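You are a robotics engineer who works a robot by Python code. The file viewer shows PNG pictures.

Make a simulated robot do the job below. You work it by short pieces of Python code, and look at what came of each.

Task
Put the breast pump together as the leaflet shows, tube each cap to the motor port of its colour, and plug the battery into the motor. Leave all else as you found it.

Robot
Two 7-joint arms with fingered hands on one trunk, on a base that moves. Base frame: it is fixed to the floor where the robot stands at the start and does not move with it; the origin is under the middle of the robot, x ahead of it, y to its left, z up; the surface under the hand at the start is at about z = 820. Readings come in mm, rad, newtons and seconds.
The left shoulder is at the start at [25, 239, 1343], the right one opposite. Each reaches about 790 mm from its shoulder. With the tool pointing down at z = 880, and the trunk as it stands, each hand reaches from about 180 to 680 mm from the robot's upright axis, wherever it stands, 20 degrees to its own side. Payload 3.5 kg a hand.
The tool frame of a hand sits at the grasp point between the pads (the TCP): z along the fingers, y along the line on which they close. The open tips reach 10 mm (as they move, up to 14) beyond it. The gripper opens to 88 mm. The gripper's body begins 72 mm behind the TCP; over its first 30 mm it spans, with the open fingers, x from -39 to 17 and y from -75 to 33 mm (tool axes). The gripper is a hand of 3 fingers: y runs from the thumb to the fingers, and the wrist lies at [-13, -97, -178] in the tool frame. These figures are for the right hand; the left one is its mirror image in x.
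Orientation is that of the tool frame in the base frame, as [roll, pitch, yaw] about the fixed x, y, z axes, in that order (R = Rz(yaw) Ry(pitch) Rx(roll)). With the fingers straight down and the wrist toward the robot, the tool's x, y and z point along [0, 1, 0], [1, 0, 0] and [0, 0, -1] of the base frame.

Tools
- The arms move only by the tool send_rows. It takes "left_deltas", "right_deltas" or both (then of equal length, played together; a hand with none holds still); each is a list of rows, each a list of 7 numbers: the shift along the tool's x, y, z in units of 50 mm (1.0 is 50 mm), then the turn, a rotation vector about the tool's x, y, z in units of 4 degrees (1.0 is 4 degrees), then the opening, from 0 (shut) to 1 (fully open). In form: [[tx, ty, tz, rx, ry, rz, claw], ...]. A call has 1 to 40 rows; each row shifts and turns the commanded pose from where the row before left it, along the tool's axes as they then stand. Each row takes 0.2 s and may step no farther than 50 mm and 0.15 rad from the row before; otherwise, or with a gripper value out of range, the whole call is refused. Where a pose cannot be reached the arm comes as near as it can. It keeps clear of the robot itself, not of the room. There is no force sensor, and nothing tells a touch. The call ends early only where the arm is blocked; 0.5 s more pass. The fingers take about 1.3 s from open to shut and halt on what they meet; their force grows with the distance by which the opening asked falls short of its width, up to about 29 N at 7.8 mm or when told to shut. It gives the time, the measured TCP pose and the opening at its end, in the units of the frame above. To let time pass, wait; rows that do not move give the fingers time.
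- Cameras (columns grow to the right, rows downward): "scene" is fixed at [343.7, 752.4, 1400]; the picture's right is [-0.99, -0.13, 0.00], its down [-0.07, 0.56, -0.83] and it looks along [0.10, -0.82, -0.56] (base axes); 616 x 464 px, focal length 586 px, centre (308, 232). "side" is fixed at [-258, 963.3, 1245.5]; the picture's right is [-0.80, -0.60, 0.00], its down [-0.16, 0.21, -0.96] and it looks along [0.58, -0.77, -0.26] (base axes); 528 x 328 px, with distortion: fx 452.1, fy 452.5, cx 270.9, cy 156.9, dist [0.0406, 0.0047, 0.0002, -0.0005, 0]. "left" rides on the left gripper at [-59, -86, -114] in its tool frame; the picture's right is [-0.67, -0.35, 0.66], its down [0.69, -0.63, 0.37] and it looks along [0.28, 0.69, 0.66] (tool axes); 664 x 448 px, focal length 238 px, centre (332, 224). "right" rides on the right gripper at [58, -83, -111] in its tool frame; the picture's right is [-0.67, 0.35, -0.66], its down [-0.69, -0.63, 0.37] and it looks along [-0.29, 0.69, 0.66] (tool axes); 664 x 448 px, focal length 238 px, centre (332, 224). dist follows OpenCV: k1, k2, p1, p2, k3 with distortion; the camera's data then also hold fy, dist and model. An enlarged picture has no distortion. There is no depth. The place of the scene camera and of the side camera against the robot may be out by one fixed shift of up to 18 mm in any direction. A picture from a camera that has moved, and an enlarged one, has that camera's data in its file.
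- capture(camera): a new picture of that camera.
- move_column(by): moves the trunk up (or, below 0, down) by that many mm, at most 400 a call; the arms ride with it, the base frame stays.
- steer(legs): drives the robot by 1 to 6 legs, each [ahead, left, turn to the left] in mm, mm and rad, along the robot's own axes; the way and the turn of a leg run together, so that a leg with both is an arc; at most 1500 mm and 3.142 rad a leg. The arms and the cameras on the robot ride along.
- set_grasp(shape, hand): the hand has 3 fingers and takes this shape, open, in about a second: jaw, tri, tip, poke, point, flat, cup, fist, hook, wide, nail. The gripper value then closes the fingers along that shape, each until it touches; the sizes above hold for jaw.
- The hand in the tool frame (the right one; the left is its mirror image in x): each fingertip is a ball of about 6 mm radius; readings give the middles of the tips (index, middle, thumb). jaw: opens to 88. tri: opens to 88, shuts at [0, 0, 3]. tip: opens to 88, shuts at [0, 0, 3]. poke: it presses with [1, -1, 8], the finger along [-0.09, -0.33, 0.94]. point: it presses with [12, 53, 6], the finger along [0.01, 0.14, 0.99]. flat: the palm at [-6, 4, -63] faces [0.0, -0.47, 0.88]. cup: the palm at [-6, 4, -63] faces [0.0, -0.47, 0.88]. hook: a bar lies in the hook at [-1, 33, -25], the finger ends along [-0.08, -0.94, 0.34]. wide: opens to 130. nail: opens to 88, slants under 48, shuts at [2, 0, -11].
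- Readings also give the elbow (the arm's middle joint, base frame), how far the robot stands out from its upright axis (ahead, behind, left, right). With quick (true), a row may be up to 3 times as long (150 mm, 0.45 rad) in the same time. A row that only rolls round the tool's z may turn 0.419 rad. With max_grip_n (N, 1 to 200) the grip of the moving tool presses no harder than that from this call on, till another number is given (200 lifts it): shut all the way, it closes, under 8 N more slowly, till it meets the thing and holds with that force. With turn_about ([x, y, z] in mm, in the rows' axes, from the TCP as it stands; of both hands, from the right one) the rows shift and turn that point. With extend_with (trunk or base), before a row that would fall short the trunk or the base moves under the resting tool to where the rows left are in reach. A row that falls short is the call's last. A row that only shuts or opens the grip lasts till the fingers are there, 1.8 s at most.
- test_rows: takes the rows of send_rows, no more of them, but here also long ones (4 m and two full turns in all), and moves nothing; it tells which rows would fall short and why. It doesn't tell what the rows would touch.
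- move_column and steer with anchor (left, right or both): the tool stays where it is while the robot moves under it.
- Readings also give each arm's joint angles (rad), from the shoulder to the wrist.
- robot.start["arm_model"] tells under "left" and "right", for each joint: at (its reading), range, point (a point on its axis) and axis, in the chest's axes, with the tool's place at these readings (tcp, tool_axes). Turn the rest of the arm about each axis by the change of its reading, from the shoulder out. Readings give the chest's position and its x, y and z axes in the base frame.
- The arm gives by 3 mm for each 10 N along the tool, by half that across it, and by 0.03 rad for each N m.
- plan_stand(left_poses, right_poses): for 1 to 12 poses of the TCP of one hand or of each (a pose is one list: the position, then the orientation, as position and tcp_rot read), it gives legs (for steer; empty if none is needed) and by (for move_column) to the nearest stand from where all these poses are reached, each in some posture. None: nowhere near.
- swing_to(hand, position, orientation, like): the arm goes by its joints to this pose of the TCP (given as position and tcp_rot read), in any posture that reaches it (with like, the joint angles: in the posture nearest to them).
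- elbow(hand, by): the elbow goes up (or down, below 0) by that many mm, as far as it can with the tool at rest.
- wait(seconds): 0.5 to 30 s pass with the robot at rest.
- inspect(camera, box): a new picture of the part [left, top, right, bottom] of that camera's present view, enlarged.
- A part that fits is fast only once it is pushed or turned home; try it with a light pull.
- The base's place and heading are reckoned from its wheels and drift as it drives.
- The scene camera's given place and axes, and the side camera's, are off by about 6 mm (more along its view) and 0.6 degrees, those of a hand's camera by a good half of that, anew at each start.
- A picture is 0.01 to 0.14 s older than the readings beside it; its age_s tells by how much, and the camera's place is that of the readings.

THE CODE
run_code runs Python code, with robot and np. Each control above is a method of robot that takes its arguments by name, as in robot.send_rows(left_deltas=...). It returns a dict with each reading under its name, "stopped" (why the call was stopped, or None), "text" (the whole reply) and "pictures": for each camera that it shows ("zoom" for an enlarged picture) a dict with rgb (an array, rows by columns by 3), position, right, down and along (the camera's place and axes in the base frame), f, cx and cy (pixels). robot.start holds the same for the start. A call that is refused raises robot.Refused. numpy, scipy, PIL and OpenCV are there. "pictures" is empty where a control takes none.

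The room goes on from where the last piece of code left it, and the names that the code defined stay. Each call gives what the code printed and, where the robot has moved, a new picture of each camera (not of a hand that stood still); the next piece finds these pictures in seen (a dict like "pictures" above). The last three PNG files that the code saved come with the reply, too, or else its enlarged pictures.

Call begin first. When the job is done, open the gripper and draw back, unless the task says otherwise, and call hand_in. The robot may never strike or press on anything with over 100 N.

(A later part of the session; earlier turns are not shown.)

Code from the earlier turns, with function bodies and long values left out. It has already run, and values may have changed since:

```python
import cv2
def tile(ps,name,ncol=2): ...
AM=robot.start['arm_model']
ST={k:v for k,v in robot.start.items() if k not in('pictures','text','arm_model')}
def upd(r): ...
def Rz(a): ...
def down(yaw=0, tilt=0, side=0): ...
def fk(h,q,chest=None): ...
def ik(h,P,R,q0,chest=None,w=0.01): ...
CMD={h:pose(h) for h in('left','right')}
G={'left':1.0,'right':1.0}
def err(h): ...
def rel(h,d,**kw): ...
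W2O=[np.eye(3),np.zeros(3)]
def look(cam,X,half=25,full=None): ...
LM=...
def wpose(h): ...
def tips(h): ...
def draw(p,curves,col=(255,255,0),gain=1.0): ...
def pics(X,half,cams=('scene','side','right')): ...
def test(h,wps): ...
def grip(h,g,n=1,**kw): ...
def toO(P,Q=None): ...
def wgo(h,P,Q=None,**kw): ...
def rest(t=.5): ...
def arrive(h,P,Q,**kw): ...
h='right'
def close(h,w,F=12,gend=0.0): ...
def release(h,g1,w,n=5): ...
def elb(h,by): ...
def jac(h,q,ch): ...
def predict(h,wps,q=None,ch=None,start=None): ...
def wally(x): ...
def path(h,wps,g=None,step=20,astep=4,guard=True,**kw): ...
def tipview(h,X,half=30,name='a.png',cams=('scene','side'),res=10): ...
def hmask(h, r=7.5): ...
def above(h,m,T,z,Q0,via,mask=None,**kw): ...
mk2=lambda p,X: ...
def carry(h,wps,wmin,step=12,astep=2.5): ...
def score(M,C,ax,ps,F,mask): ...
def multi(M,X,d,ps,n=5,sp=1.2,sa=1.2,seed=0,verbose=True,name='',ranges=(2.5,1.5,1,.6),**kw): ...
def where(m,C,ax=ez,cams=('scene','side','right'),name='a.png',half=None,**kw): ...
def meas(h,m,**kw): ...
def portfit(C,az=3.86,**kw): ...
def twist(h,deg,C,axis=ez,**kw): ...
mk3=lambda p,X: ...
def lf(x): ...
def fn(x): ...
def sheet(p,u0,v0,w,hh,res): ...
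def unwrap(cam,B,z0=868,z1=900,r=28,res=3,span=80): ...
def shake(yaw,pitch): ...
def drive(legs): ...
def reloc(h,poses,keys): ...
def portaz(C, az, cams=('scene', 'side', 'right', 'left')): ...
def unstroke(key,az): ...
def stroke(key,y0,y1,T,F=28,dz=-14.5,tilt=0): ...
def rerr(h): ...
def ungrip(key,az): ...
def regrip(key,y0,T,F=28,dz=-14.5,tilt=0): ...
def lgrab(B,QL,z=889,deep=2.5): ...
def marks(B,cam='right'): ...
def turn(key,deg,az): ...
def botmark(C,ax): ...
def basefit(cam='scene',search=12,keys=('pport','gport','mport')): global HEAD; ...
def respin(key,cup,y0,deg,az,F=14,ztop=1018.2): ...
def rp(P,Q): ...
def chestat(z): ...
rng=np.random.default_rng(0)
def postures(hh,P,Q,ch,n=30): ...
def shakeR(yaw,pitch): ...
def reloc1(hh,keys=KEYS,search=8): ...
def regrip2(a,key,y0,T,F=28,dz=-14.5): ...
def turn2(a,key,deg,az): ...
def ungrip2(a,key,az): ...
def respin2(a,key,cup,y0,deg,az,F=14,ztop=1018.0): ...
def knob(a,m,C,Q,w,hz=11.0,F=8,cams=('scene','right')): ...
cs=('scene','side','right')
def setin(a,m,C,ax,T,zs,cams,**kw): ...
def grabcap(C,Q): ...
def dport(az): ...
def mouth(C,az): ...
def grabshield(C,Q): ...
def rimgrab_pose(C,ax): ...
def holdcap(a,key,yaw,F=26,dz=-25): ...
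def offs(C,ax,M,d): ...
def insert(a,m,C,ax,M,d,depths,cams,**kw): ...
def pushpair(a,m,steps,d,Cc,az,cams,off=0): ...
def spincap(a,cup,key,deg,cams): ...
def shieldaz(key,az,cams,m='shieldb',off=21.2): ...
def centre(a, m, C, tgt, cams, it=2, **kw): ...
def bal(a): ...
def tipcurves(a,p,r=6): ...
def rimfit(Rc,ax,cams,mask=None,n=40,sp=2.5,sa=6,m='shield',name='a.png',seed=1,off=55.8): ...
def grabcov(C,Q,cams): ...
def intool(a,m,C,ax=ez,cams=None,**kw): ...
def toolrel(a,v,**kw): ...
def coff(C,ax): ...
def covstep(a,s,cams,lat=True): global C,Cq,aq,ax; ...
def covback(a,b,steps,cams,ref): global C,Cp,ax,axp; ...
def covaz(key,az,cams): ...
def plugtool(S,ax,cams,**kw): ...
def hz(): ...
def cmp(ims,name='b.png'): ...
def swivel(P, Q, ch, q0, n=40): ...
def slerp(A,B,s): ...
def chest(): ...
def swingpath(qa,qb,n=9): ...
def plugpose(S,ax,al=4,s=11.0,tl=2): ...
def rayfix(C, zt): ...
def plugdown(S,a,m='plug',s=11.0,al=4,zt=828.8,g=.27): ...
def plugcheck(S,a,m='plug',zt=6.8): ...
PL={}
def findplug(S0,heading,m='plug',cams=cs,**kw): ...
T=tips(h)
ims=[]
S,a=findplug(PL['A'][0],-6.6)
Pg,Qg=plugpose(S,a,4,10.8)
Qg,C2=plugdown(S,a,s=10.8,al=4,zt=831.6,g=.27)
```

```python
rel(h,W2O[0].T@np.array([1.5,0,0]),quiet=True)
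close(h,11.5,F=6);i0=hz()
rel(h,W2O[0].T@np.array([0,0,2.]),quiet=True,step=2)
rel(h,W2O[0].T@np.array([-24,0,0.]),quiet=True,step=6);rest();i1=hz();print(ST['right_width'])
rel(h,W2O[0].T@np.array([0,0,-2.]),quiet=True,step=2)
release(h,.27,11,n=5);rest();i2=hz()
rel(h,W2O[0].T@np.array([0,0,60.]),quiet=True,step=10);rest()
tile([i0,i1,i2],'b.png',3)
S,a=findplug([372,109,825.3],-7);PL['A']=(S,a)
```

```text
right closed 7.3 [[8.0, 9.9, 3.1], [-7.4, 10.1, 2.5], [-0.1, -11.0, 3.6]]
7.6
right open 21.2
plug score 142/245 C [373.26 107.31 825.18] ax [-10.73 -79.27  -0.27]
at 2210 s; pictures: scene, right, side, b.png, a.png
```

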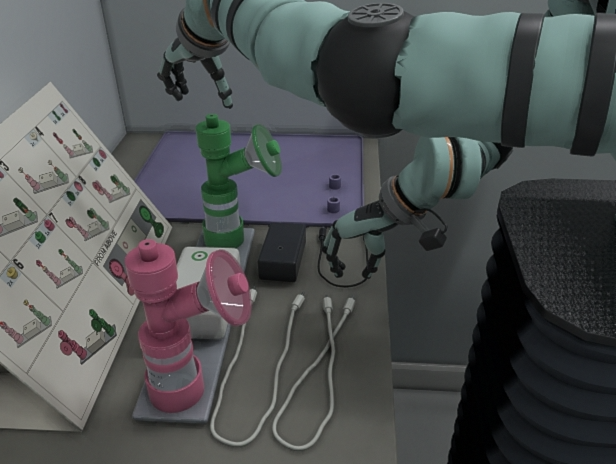

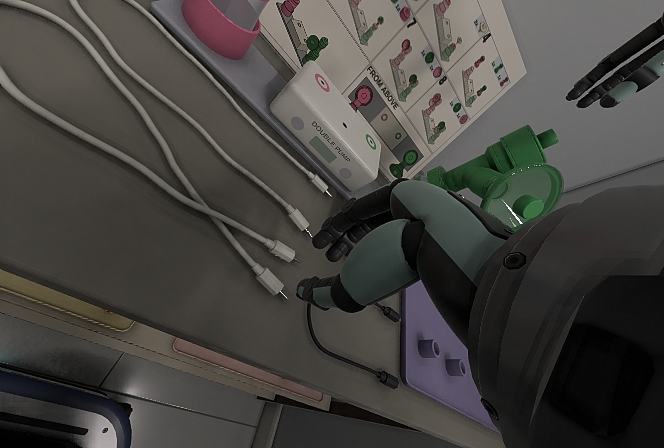

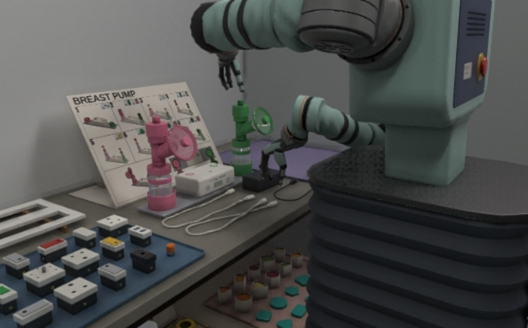

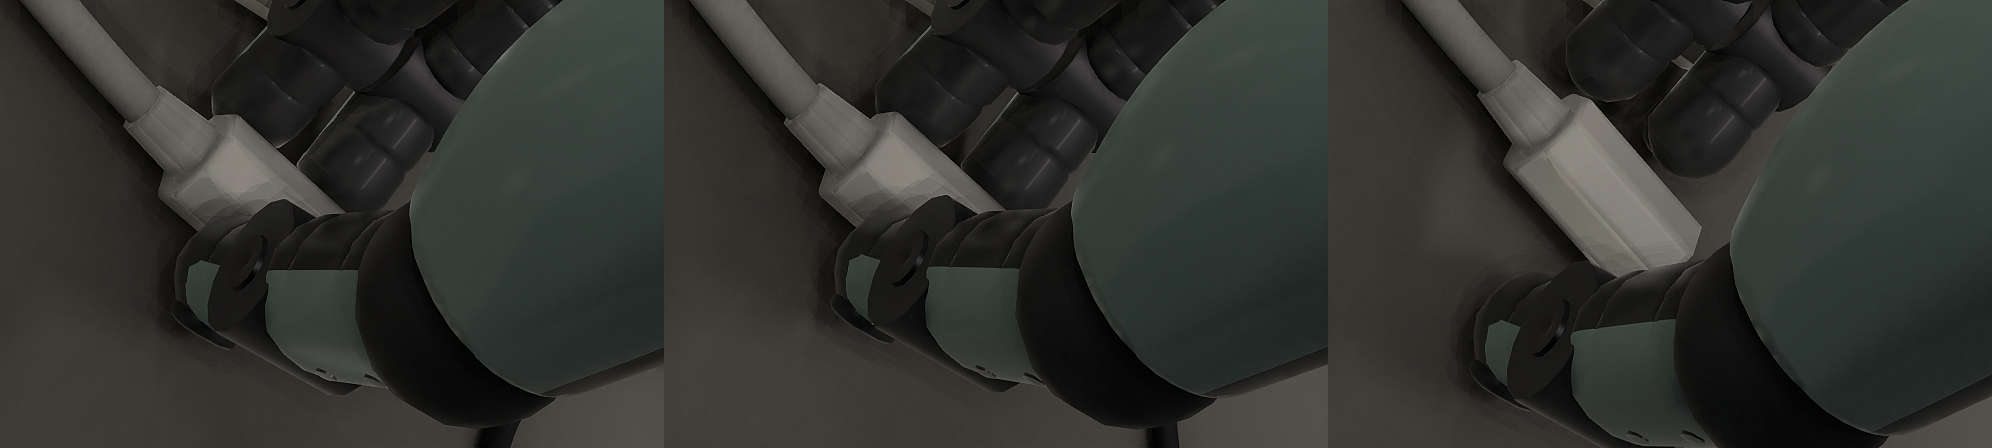

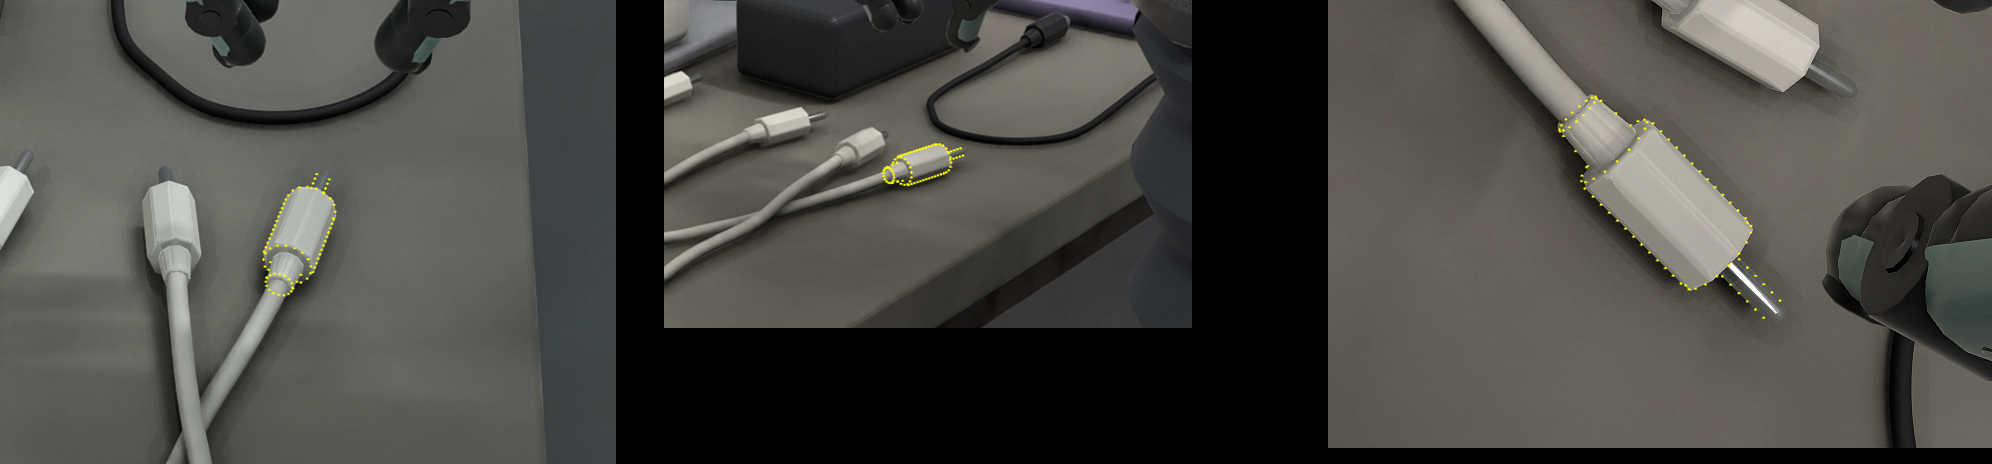

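```python
lo,hi=np.array(AM[h]['range']).T;print(np.c_[lo,hi].round(2).tolist())
NP=np.array([1.6,0,-11.3])
def ikw(Pw,Qw,dy=0,dz=0,dx=0,q0=None,n=14):
    P,Q=toO(Pw,Qw);c,A=chest();c=c+[dx,dy,dz]
    res=[]
    for i in range(n):
        q,e=ik(h,P,Q,rng.uniform(lo,hi) if (q0 is None or i) else q0,(c,A),w=.002)
        if e<1.5:
            el=fk(h,q,(c,A))[2][3];res.append((min((q-lo).min(),(hi-q).min()),el,q))
    return res
def best(res,minel=925):
    r=[x for x in res if x[1][2]>minel]
    o=[]
    for sg in (-1,1):
        rr=[x for x in r if np.sign(x[2][5]+1.57 if False else x[2][5])==sg]
        if rr:
            b=max(rr,key=lambda x:x[0]);o.append('m%.2f el%s q%s'%(b[0],b[1].round().tolist(),b[2].round(2).tolist()))
    return ' | '.join(o)
Pp=np.array([450.7,121.3,827.5])
for al in (20,30,45):
    for dy in (0,120,240):
        Q=down(-13,0,-al);print(al,dy,best(ikw(Pp-Q@NP,Q,dy)))
```

```text
[[-1.15, 2.97], [-0.4, 2.57], [-2.57, 2.57], [0.03, 2.51], [-2.86, 2.86], [-2.86, 2.86], [-3.0, 3.0]]
20 0 m0.46 el[205.0, -52.0, 987.0] q[0.5, 0.06, -0.84, 1.44, 0.37, -2.11, 1.75] | m0.08 el[341.0, 73.0, 1252.0] q[1.76, -0.07, -2.49, 1.44, -2.13, 1.14, -1.2]
20 120 m0.78 el[282.0, -74.0, 1080.0] q[0.81, 0.64, -1.35, 1.73, 0.91, -2.01, 2.18] | m0.28 el[257.0, -73.0, 1053.0] q[0.68, 0.6, -1.19, 1.73, 2.59, 2.04, -2.45]
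20 240 m0.06 el[90.0, 259.0, 967.0] q[0.09, -0.34, 0.3, 1.81, -0.26, -1.26, 0.21] | m0.21 el[144.0, 4.0, 1011.0] q[0.23, 0.64, -0.61, 1.82, 2.51, 1.76, -2.79]
30 0 m0.51 el[259.0, -48.0, 1023.0] q[0.73, 0.11, -1.1, 1.3, 0.77, -2.33, 2.05] | m0.05 el[352.0, -5.0, 1166.0] q[1.37, 0.13, -1.97, 1.31, -2.81, 1.87, -1.89]
30 120 m0.44 el[368.0, 29.0, 1201.0] q[1.42, 0.43, -2.13, 1.63, 1.36, -1.71, 2.5] | m0.17 el[373.0, 88.0, 1238.0] q[1.6, 0.27, -2.4, 1.62, -2.53, 1.44, -1.41]
30 240 m0.76 el[122.0, 71.0, 972.0] q[0.16, 0.37, -0.42, 1.75, 0.17, -1.82, 1.15] | m0.05 el[369.0, 105.0, 1246.0] q[1.53, 0.6, -2.46, 1.76, -2.81, 1.39, -1.39]
45 0 m0.40 el[323.0, 20.0, 1121.0] q[1.23, 0.0, -1.83, 1.02, 1.56, -2.21, 2.31] | m0.17 el[320.0, 86.0, 1185.0] q[1.55, -0.19, -2.4, 1.01, -2.2, 1.7, -1.97]
45 120 m0.39 el[238.0, 4.0, 1010.0] q[0.6, 0.3, -1.04, 1.44, 0.71, -2.47, 1.9] | m0.05 el[332.0, 12.0, 1112.0] q[1.08, 0.41, -1.71, 1.45, 2.81, 2.32, -2.49]
45 240 m0.67 el[287.0, 22.0, 1106.0] q[0.87, 0.75, -1.52, 1.64, 1.04, -2.19, 2.12] | m0.09 el[102.0, 180.0, 953.0] q[0.11, -0.03, -0.16, 1.61, 1.73, 1.61, 2.91]
at 2210 s; pictures: none, as the robot has not moved
```

```python
def insQ(yaw,al): return Rz(yaw)@down(-90,0,90-al)
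print(np.abs(insQ(20,45)-shakeR(20,45)).max())
print({k:np.round(LM[k],1) if not isinstance(LM[k],tuple) else LM[k] for k in ('pport','gport','mport','bat')})
def sim(wps,dy=0,dz=0,dx=0,q=None,every=6):
    c,A=chest();c=c+[dx,dy,dz];p,R=CMD[h];p=p+[dx,dy,dz]
    q=np.array(ST['right_joint angles']) if q is None else q
    for P,Q in wps:
        w=toO(P,Q);o=predict(h,[w],q=q,ch=(c,A),start=(p,R));Qs=np.array([x[0] for x in o]);q=Qs[-1];p,R=w
        print('  P',np.round(P).tolist(),'q',q.round(2).tolist(),'el',o[-1][1].round().tolist(),'minmargin %.2f'%min((Qs-lo).min(),(hi-Qs).min()),'minel %.0f'%min(x[1][2] for x in o))
    return q
pp=np.array([591.1,193.9,881.3])
for dy in (0,120,200):
    print('dy',dy)
    Qa=down(-13,0,-45);Qb=insQ(60,45)
    sim([(Pp-Qa@NP+[0,0,60],Qa),(Pp-Qa@NP,Qa),(Pp-Qa@NP+[0,0,60],Qa),([480,150,940],Qb),(pp+[0,0,45]-Qb@NP,Qb),(pp+[0,0,13]-Qb@NP,Qb)],dy)
```

```text
2.220446049250313e-16
{'pport': array([591.1, 193.9, 881.3]), 'gport': array([597.6,  98.1, 881.3]), 'mport': array([564.4, 144. , 881.3]), 'bat': array([489.2,  36.5, 860.4])}
dy 0
  P [449.0, 112.0, 881.0] q [0.66, -0.08, -0.85, 1.25, 0.64, -2.72, 1.92] el [234.0, 1.0, 1015.0] minmargin 0.14 minel 980
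  P [449.0, 112.0, 821.0] q [0.73, -0.07, -1.03, 1.02, 0.64, -2.44, 1.93] el [246.0, 4.0, 1025.0] minmargin 0.19 minel 1017
  P [449.0, 112.0, 881.0] q [0.67, -0.08, -0.86, 1.25, 0.65, -2.73, 1.93] el [235.0, 0.0, 1016.0] minmargin 0.14 minel 1016
  P [480, 150, 940] q [0.42, 0.43, -0.83, 2.0, 0.26, -1.47, 2.37] el [195.0, -166.0, 997.0] minmargin 0.15 minel 997
  P [595.0, 200.0, 917.0] q [0.73, 0.27, -0.85, 1.42, 0.25, -1.16, 2.32] el [273.0, -100.0, 1036.0] minmargin 0.57 minel 1000
  P [595.0, 200.0, 885.0] q [0.71, 0.25, -0.89, 1.32, 0.16, -1.05, 2.35] el [268.0, -94.0, 1031.0] minmargin 0.65 minel 1031
dy 120
  P [449.0, 112.0, 881.0] q [0.52, 0.26, -0.83, 1.63, 0.7, -2.7, 1.82] el [220.0, 10.0, 998.0] minmargin 0.16 minel 981
  P [449.0, 112.0, 821.0] q [0.58, 0.29, -1.0, 1.44, 0.67, -2.46, 1.86] el [233.0, 7.0, 1006.0] minmargin 0.21 minel 999
  P [449.0, 112.0, 881.0] q [0.52, 0.26, -0.84, 1.63, 0.71, -2.71, 1.83] el [221.0, 10.0, 998.0] minmargin 0.16 minel 998
  P [480, 150, 940] q [0.2, 0.67, -0.56, 2.12, 0.38, -1.21, 2.11] el [134.0, -125.0, 1014.0] minmargin 0.18 minel 998
  P [595.0, 200.0, 917.0] q [0.52, 0.48, -0.64, 1.62, 0.36, -1.04, 2.04] el [228.0, -58.0, 1022.0] minmargin 0.44 minel 1012
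  P [595.0, 200.0, 885.0] q [0.5, 0.46, -0.66, 1.53, 0.28, -0.93, 2.04] el [222.0, -51.0, 1015.0] minmargin 0.86 minel 1015
dy 200
  P [449.0, 112.0, 881.0] q [0.48, 0.52, -0.83, 1.77, 0.75, -2.56, 1.75] el [213.0, 14.0, 1015.0] minmargin 0.29 minel 982
  P [449.0, 112.0, 821.0] q [0.53, 0.52, -1.0, 1.59, 0.66, -2.33, 1.79] el [222.0, 17.0, 1020.0] minmargin 0.35 minel 1017
  P [449.0, 112.0, 881.0] q [0.48, 0.52, -0.84, 1.77, 0.75, -2.57, 1.76] el [214.0, 14.0, 1016.0] minmargin 0.30 minel 1016
  P [480, 150, 940] q [0.06, 0.83, -0.38, 2.11, 0.52, -1.0, 1.94] el [98.0, -88.0, 1041.0] minmargin 0.33 minel 1018
  P [595.0, 200.0, 917.0] q [0.42, 0.62, -0.51, 1.65, 0.5, -0.92, 1.85] el [201.0, -22.0, 1028.0] minmargin 0.44 minel 1027
  P [595.0, 200.0, 885.0] q [0.41, 0.59, -0.53, 1.56, 0.43, -0.82, 1.83] el [197.0, -14.0, 1021.0] minmargin 0.89 minel 1021
at 2210 s; pictures: none, as the robot has not moved
```

```python
upd(robot.set_grasp(shape='nail',hand='right'));G[h]=1.0
S,a=findplug(PL['C'][0],-13.3);PL['C']=(S,a)
grip(h,.22,3);rest()
def nailpose(S,a,al=45,s=13.,zb=827.5):
    yaw=np.degrees(np.arctan2(a[0],-a[1]));Q=down(yaw,0,-al);aa=np.r_[a[:2],0]/np.linalg.norm(a[:2])
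    Pp=S-s*aa;Pp[2]=zb;return Pp-Q@NP,Q
Pg,Qg=nailpose(S,a)
print(test(h,[toO(Pg+[0,0,45],Qg),toO(Pg,Qg)]))
wgo(h,Pg+[0,0,45],Qg,step=12,astep=3)
arrive(h,Pg+[0,0,16],Qg,step=8)
print(ST['right_joint angles'],ST['right_fingertips'])
p,R=wpose(h);ps=pics(S-13*a+[0,0,8],40,cs);tile([draw(q,tipcurves(h,q),gain=2) for q in ps if q is not None],'c.png',3)
```

```text
plug score 123/240 C [447.67 108.63 825.21] ax [-13.34 -76.66  -0.18]
right width 20.3 [[1.9, 16.2, -11.2], [-6.3, -2.7, -40.0], [1.7, -15.2, -12.1]]
every row is in reach
right at [448.8 110.8 866.5] err [-0.69 -1.84 -0.11] [-0.01 -0.08 -0.12] w 20.4 elb [242.1, -4.3, 1019.2]
right arrived [449.14 113.44 838.4 ] off [0.58 1.04 1.76] [-0.07  0.33 -0.09] elb [254.2, -3.3, 1031.3]
[0.763, -0.037, -1.068, 1.101, 0.838, -2.602, 2.065] [[1.9, 16.2, -11.2], [-6.3, -2.7, -40.0], [1.7, -15.2, -12.1]]
at 2223 s; pictures: scene, right, side, a.png, c.png
```

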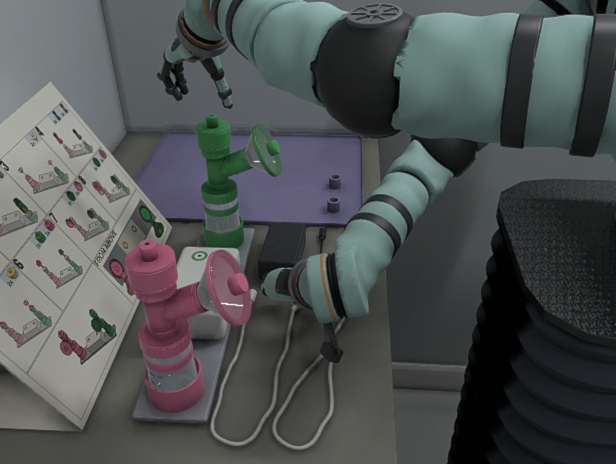

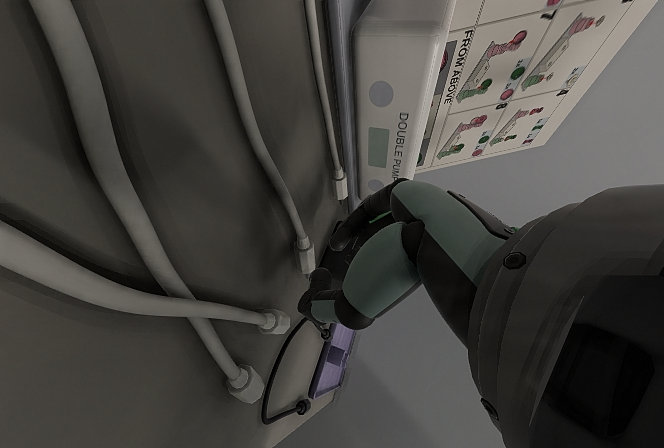

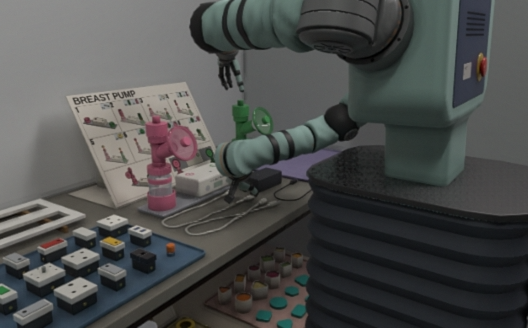

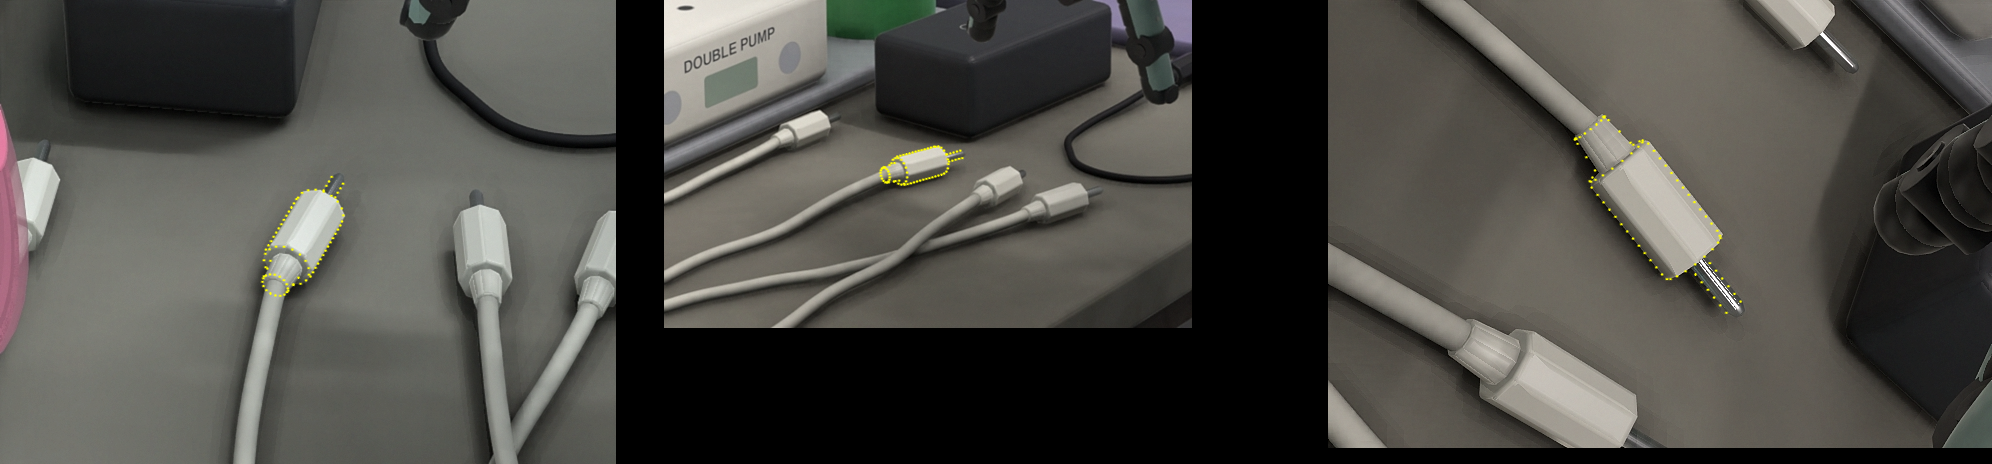

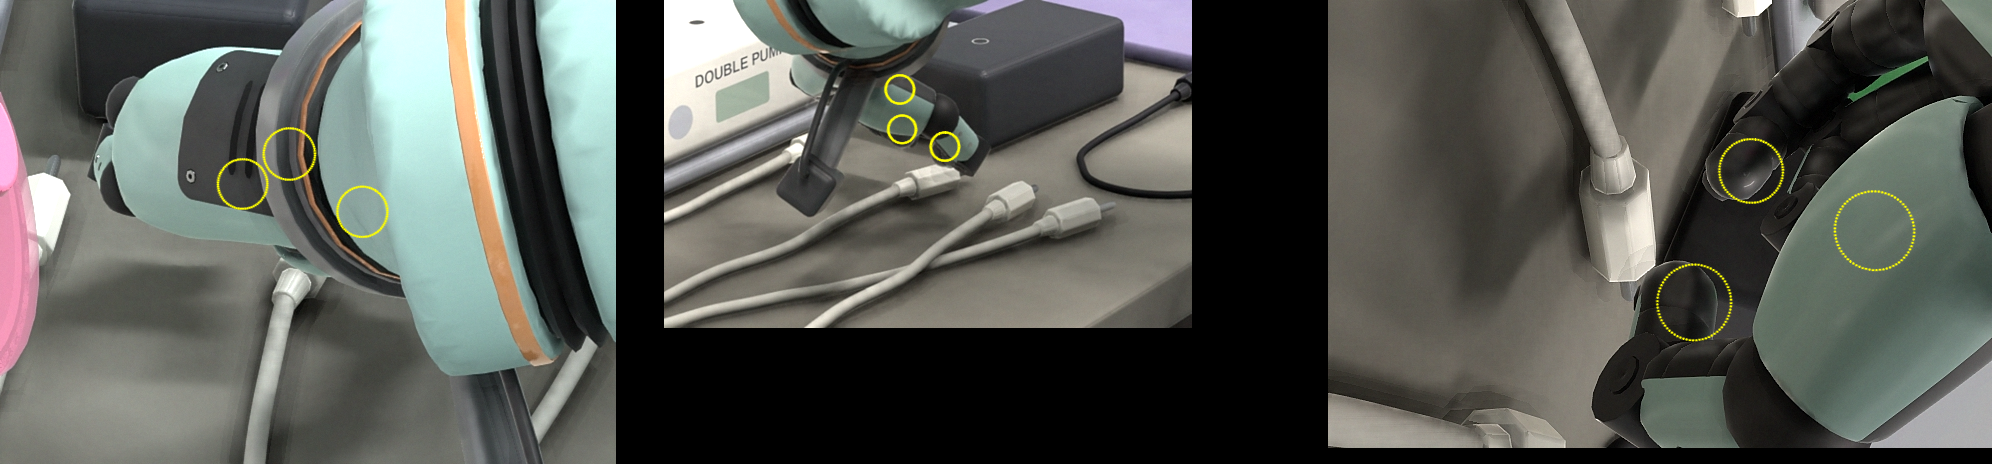

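```python
def pinch(): 
    T=tips(h);return (T[0]+T[2])/2
def wrel(d,**kw): rel(h,W2O[0].T@np.array(d,float),quiet=True,**kw);rest()
wrel([-.5,-1,-11],step=3)
print(pinch(),err(h))
for i in range(4):
    wrel([0,0,-2],step=2);print(pinch(),tips(h)[[0,2],2],err(h),ST['right_fingertips'])
ps=pics(S-13*a+[0,0,4],30,('side','right'));tile([draw(q,tipcurves(h,q),gain=2) for q in ps if q is not None]+[hz()],'c.png',3)
```

```text
[450.68 121.98 833.65] (array([-1.82,  0.59, -0.45]), array([ 0.05,  0.09, -0.32]))
[450.18 122.18 831.55] [831.1 832. ] (array([-2.32,  0.79, -0.55]), array([ 0.05,  0.09, -0.32])) [[1.9, 16.2, -11.2], [-6.3, -2.7, -40.0], [1.7, -15.2, -12.1]]
[450.57 120.77 829.86] [829.42 830.3 ] (array([-1.92, -0.61, -0.25]), array([ 0.1 ,  0.04, -0.34])) [[1.9, 16.2, -11.2], [-6.3, -2.7, -40.0], [1.7, -15.2, -12.1]]
[450.37 121.87 828.46] [828.02 828.9 ] (array([-2.12,  0.49,  0.35]), array([ 0.1 ,  0.04, -0.34])) [[1.9, 16.2, -11.2], [-6.3, -2.7, -40.0], [1.7, -15.2, -12.1]]
[450.14 122.03 828.32] [827.5  829.14] (array([-1.92,  0.99,  1.85]), array([ 0.17,  0.11, -0.3 ])) [[1.9, 16.2, -11.2], [-6.3, -2.7, -40.0], [0.6, -15.9, -12.0]]
at 2229 s; pictures: scene, right, side, c.png
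```

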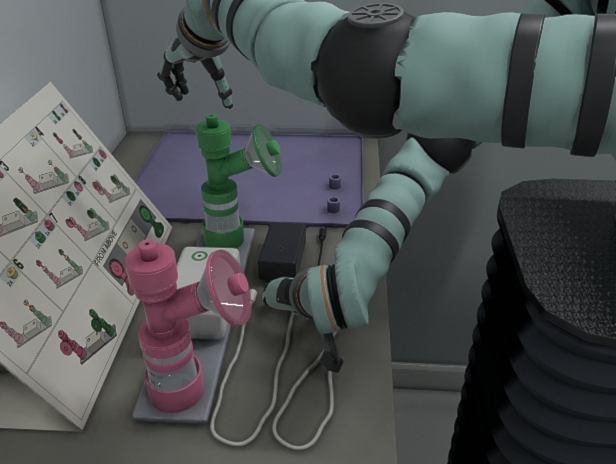

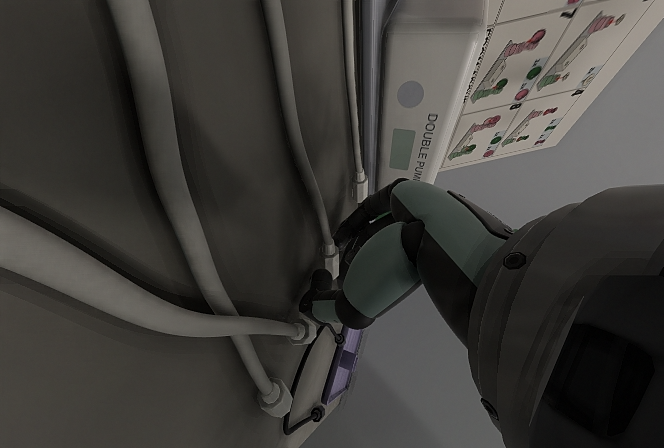

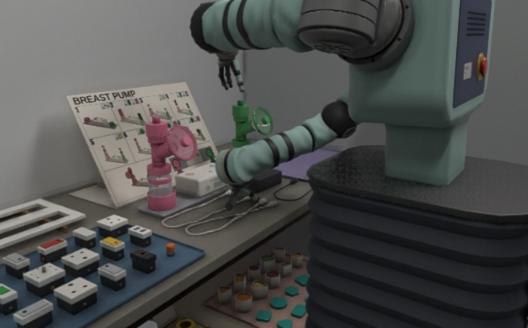

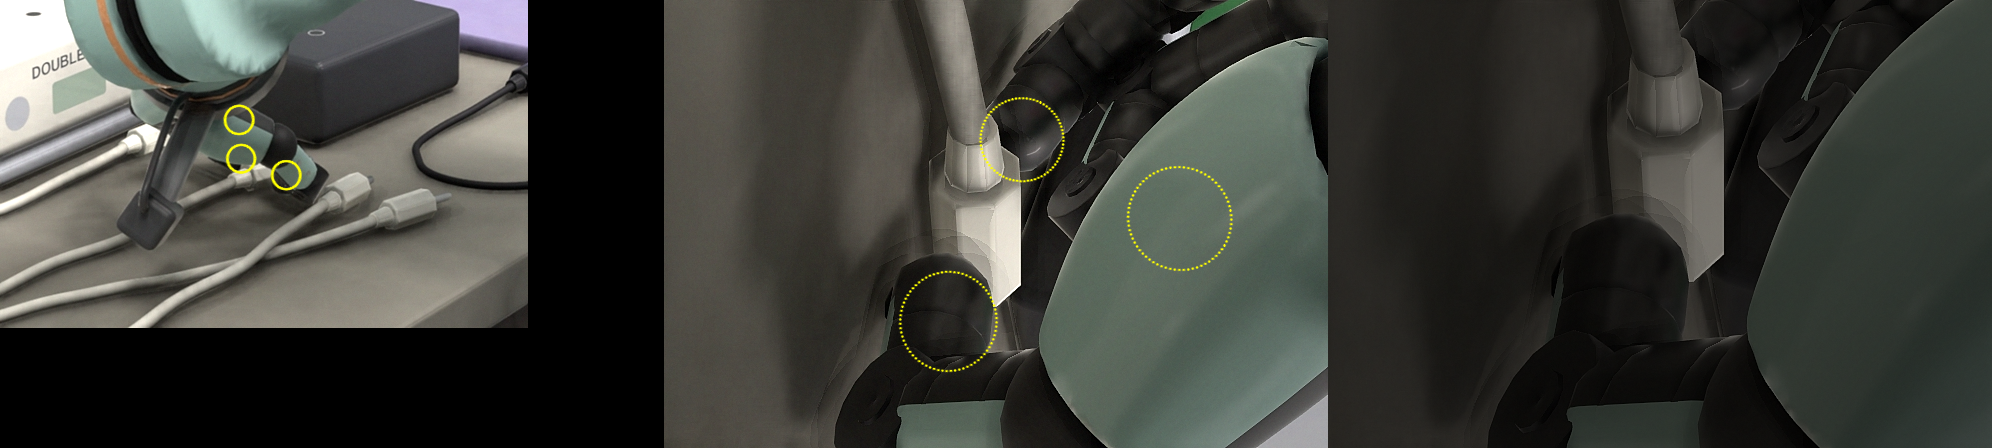

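```python
def bz(g=.55): 
    im=hz();return np.clip((im/255.)**g*255,0,255).astype(np.uint8)
i0=bz()
wrel([0,0,.8],step=2)
grip(h,0,1,max_grip_n=5);rest();i1=bz();print(pinch(),err(h),ST['right_fingertips'],ST['right_width'])
wrel([0,0,9],step=3);i2=bz();print(pinch(),err(h),ST['right_fingertips'],ST['right_width'])
tile([i0,i1,i2],'b.png',3)
ps=pics(pinch(),24,('side','scene'));tile([draw(q,tipcurves(h,q),gain=2) for q in ps if q is not None],'c.png',2)
```

```text
right width 10.2 [[2.8, 10.0, -10.1], [-6.3, -2.7, -40.0], [1.6, -13.2, -10.5]]
[448.18 120.29 828.24] (array([-2.02, -1.61,  1.85]), array([ 0.12,  0.12, -0.3 ])) [[2.5, 9.7, -10.5], [-6.6, -2.5, -42.6], [1.8, -13.4, -12.0]] 10.2
[447.39 120.98 834.82] (array([-2.42, -1.01, -0.15]), array([ 0.12,  0.12, -0.3 ])) [[3.1, 8.9, -9.9], [-6.6, -1.7, -45.5], [1.8, -13.4, -12.0]] 8.5
at 2232 s; pictures: scene, right, side, b.png, c.png
```

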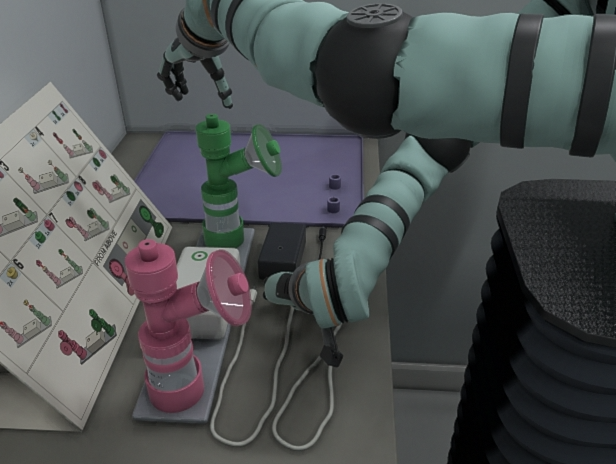

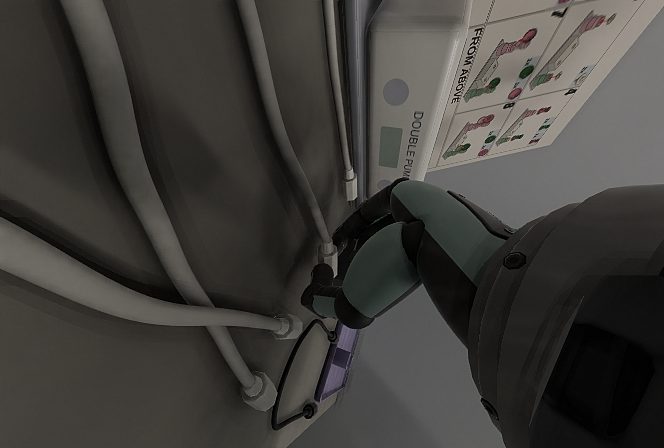

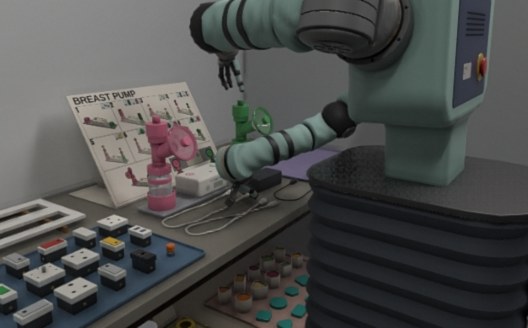

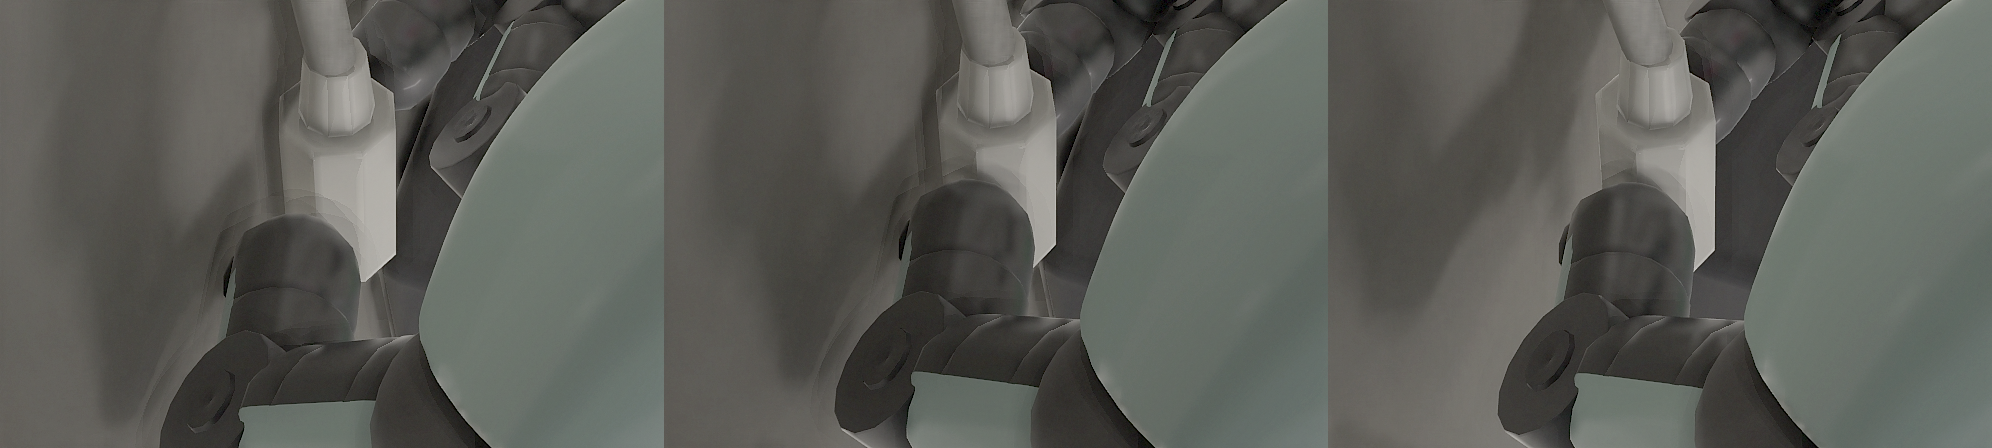

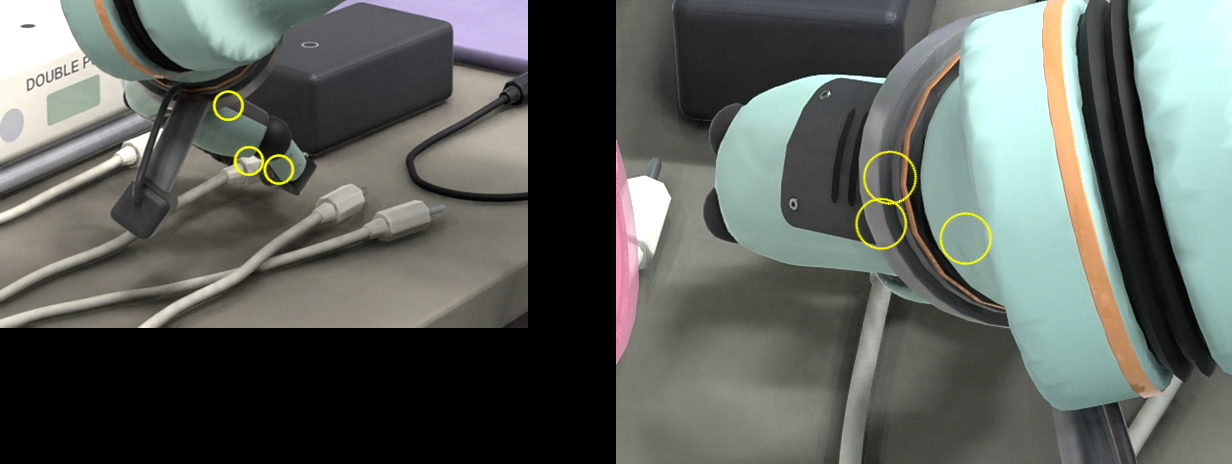

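```python
ims=[bz()]
grip(h,0,2,max_grip_n=12);ims.append(bz())
for k in range(2):
    for d in ([8,0,6],[-16,-5,0],[8,5,-6],[8,0,6],[-16,-5,0],[8,5,-6]):
        rel(h,W2O[0].T@np.array(d,float),quiet=True,step=8)
    rest();print(ST['clock'],ST['right_fingertips'],ST['right_width']);ims.append(bz())
tile(ims,'b.png',2)
```

```text
right width 8.3 [[3.1, 8.9, -9.9], [-6.8, -1.8, -47.8], [1.8, -13.4, -12.0]]
2239.0 [[3.1, 8.9, -9.9], [-7.0, -1.8, -48.6], [2.1, -12.4, -11.0]] 7.2
2244.2 [[3.1, 8.9, -9.9], [-7.0, -1.8, -48.6], [3.3, -11.5, -11.2]] 7.4
at 2244 s; pictures: scene, side, b.png
```

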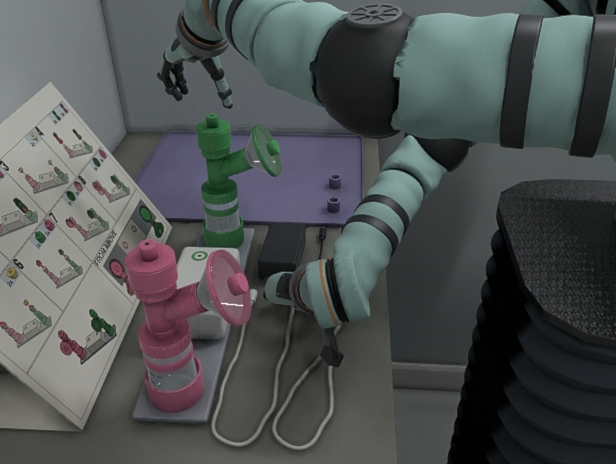

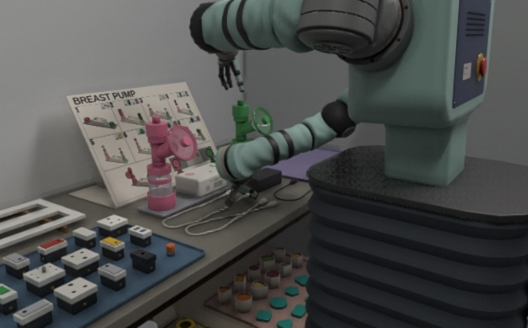

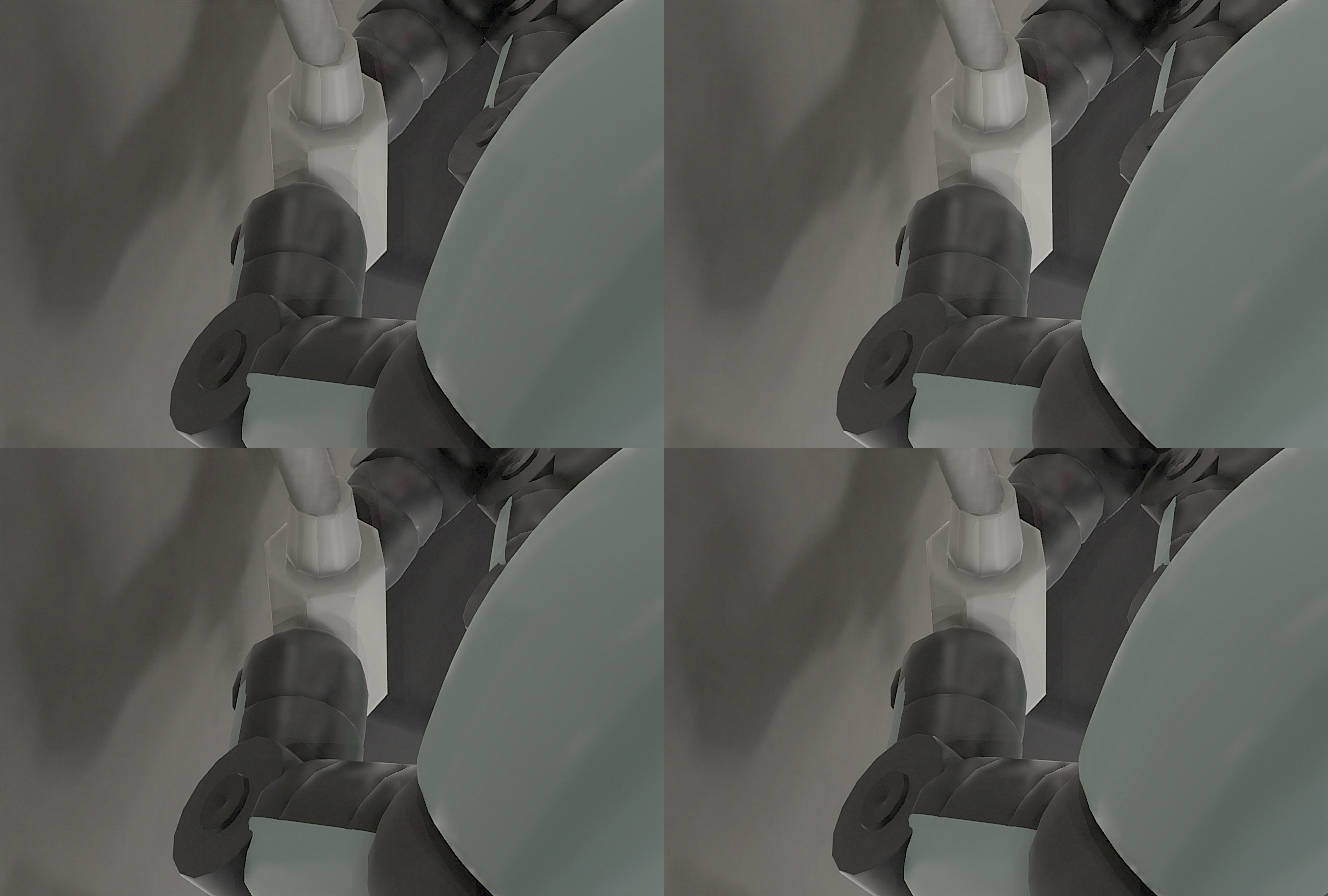

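```python
def gray(im): return cv2.GaussianBlur(cv2.cvtColor(im,cv2.COLOR_RGB2GRAY).astype(np.float32),(0,0),1.)
def tm(a,b,box,m=40):
    x0,y0,x1,y1=box;A=gray(a);B=gray(b);t=A[y0:y1,x0:x1];X0,Y0=max(0,x0-m),max(0,y0-m);r=cv2.matchTemplate(B[Y0:y1+m,X0:x1+m],t,cv2.TM_CCOEFF_NORMED)
    _,s,_,(u,v)=cv2.minMaxLoc(r);du=dv=0
    if 0<u<r.shape[1]-1: du=.5*(r[v,u-1]-r[v,u+1])/(r[v,u-1]-2*r[v,u]+r[v,u+1])
    if 0<v<r.shape[0]-1: dv=.5*(r[v-1,u]-r[v+1,u])/(r[v-1,u]-2*r[v,u]+r[v+1,u])
    return np.round([u+du+X0-x0,v+dv+Y0-y0,s],2)
PB=(275,50,385,165);TB=(235,215,370,330)
for im in ims: print(tm(ims[0],im,PB),tm(ims[0],im,TB))
ref=ims[0]
grip(h,0,2,max_grip_n=6);ims=[bz()]
for k in range(3):
    for d in ([8,0,6],[-16,-5,0],[8,5,-6],[8,0,6],[-16,-5,0],[8,5,-6]):
        rel(h,W2O[0].T@np.array(d,float),quiet=True,step=8)
    rest();ims.append(bz());print(ST['clock'],ST['right_fingertips'],ST['right_width'],tm(ref,ims[-1],PB),tm(ref,ims[-1],TB))
tile(ims,'b.png',2)
```

```text
[-0. -0.  1.] [ 0.03 -0.    1.  ]
[-0.9   2.25  0.99] [0.96 0.35 0.99]
[-3.38 -0.65  0.99] [ 1.46 -3.69  0.99]
[-5.37 -0.77  0.99] [-3.72 -5.6   0.98]
right width 7.2 [[3.1, 8.9, -9.9], [-6.8, -3.0, -46.4], [3.1, -12.8, -10.9]]
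2250.8 [[3.1, 8.9, -9.9], [-7.3, -3.2, -45.4], [2.1, -13.1, -10.8]] 7.1 [-4.38  3.34  0.99] [-1.01  1.    0.98]
2256.0 [[3.1, 8.9, -9.9], [-7.3, -3.2, -45.4], [2.1, -13.1, -10.8]] 7.1 [-4.77  3.02  0.99] [-0.89  1.1   0.98]
2261.5 [[3.1, 8.9, -9.9], [-7.3, -3.2, -45.4], [2.1, -13.1, -10.8]] 7.1 [-4.9   3.06  0.99] [-0.79  1.2   0.98]
at 2262 s; pictures: scene, side, b.png
```

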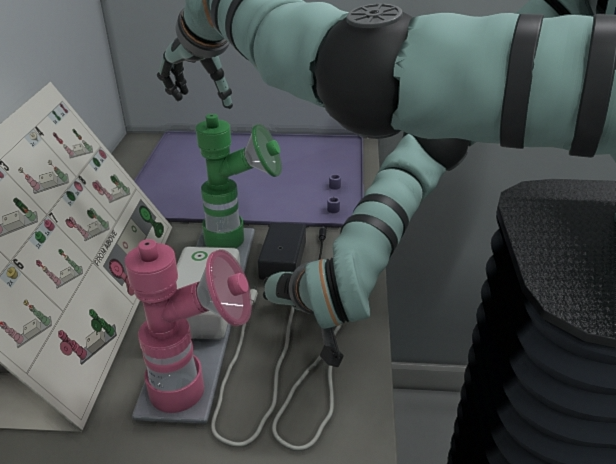

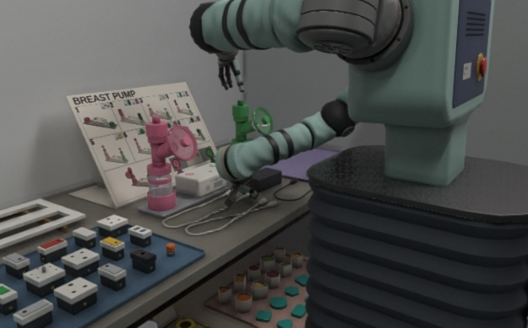

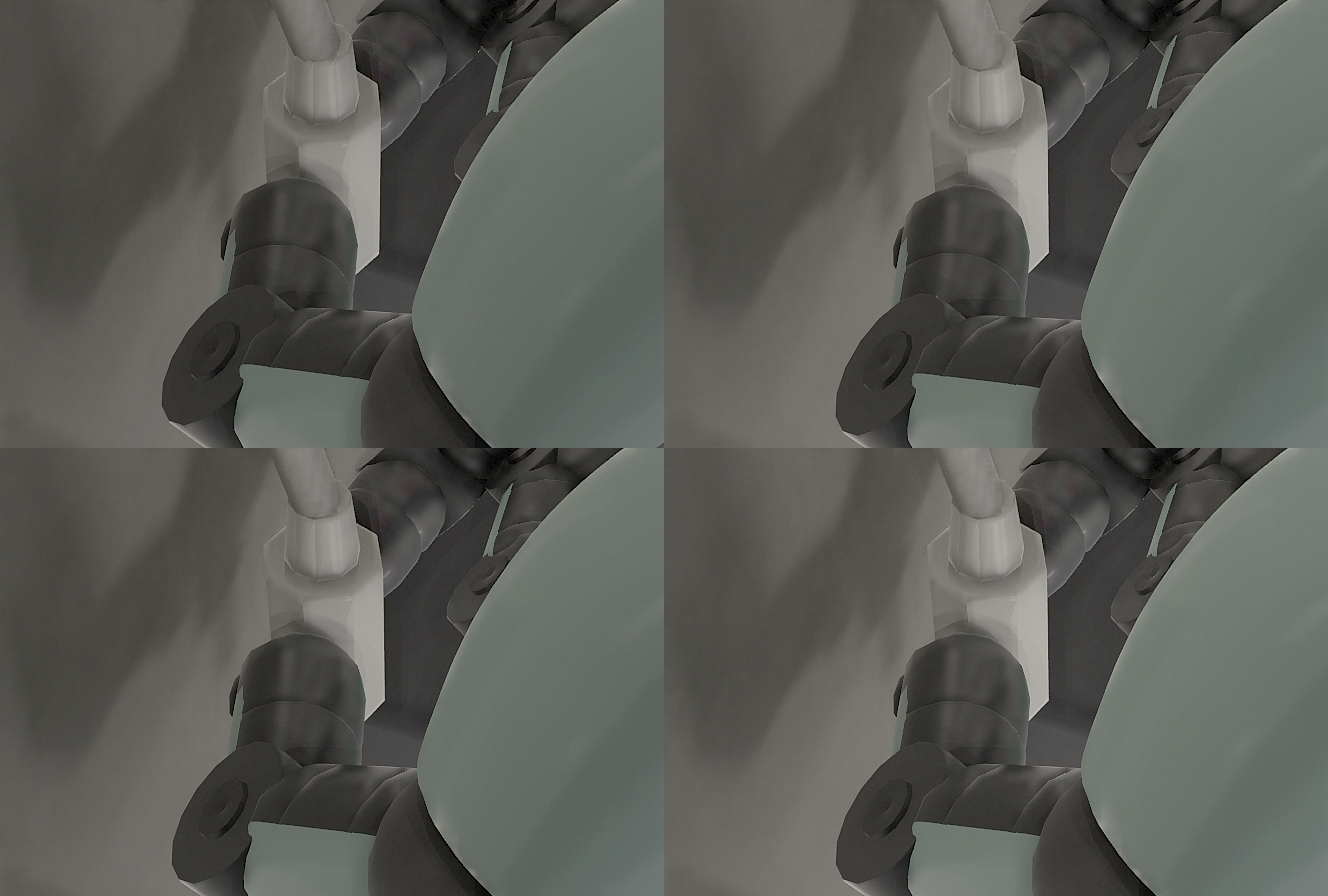

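```python
def pgo(Pp,Q,**kw): 
    wgo(h,np.array(Pp,float)-Q@NP,Q,**{**dict(step=10,astep=3,quiet=True),**kw})
    if ST['right_width']<4: raise Exception('lost')
ims=[]
for Pp,Q in (([450,121,865],down(-13,0,-35)),([465,132,905],down(-21,0,0)),([478,148,925],insQ(60,45))):
    pgo(Pp,Q);rest();ims.append(bz());print(ST['clock'],pinch(),ST['right_width'],ST['right_joint angles'],tm(ref,ims[-1],PB),tm(ref,ims[-1],TB))
tile(ims,'b.png',3)
ps=pics(pinch()-[0,0,5],30,('scene','side'));tile([draw(q,tipcurves(h,q),gain=2) for q in ps if q is not None],'c.png',2)
```

```text
2263.3 [447.28 124.02 864.42] 8.3 [0.749, 0.084, -1.059, 1.363, 0.96, -2.644, 2.166] [-5.98  9.58  0.85] [-2.33  4.71  0.71]
2266.6 [463.21 133.63 906.09] 8.4 [0.703, 0.318, -0.967, 1.766, 0.876, -2.248, 2.297] [-13.92  -1.85   0.48] [-4.73  1.24  0.64]
2271.2 [476.89 151.3  926.26] 8.4 [0.534, 0.518, -1.009, 1.946, 0.243, -1.445, 2.583] [-15.6   -6.13   0.58] [ 2.88 -0.76  0.46]
at 2272 s; pictures: scene, right, side, b.png, c.png
```

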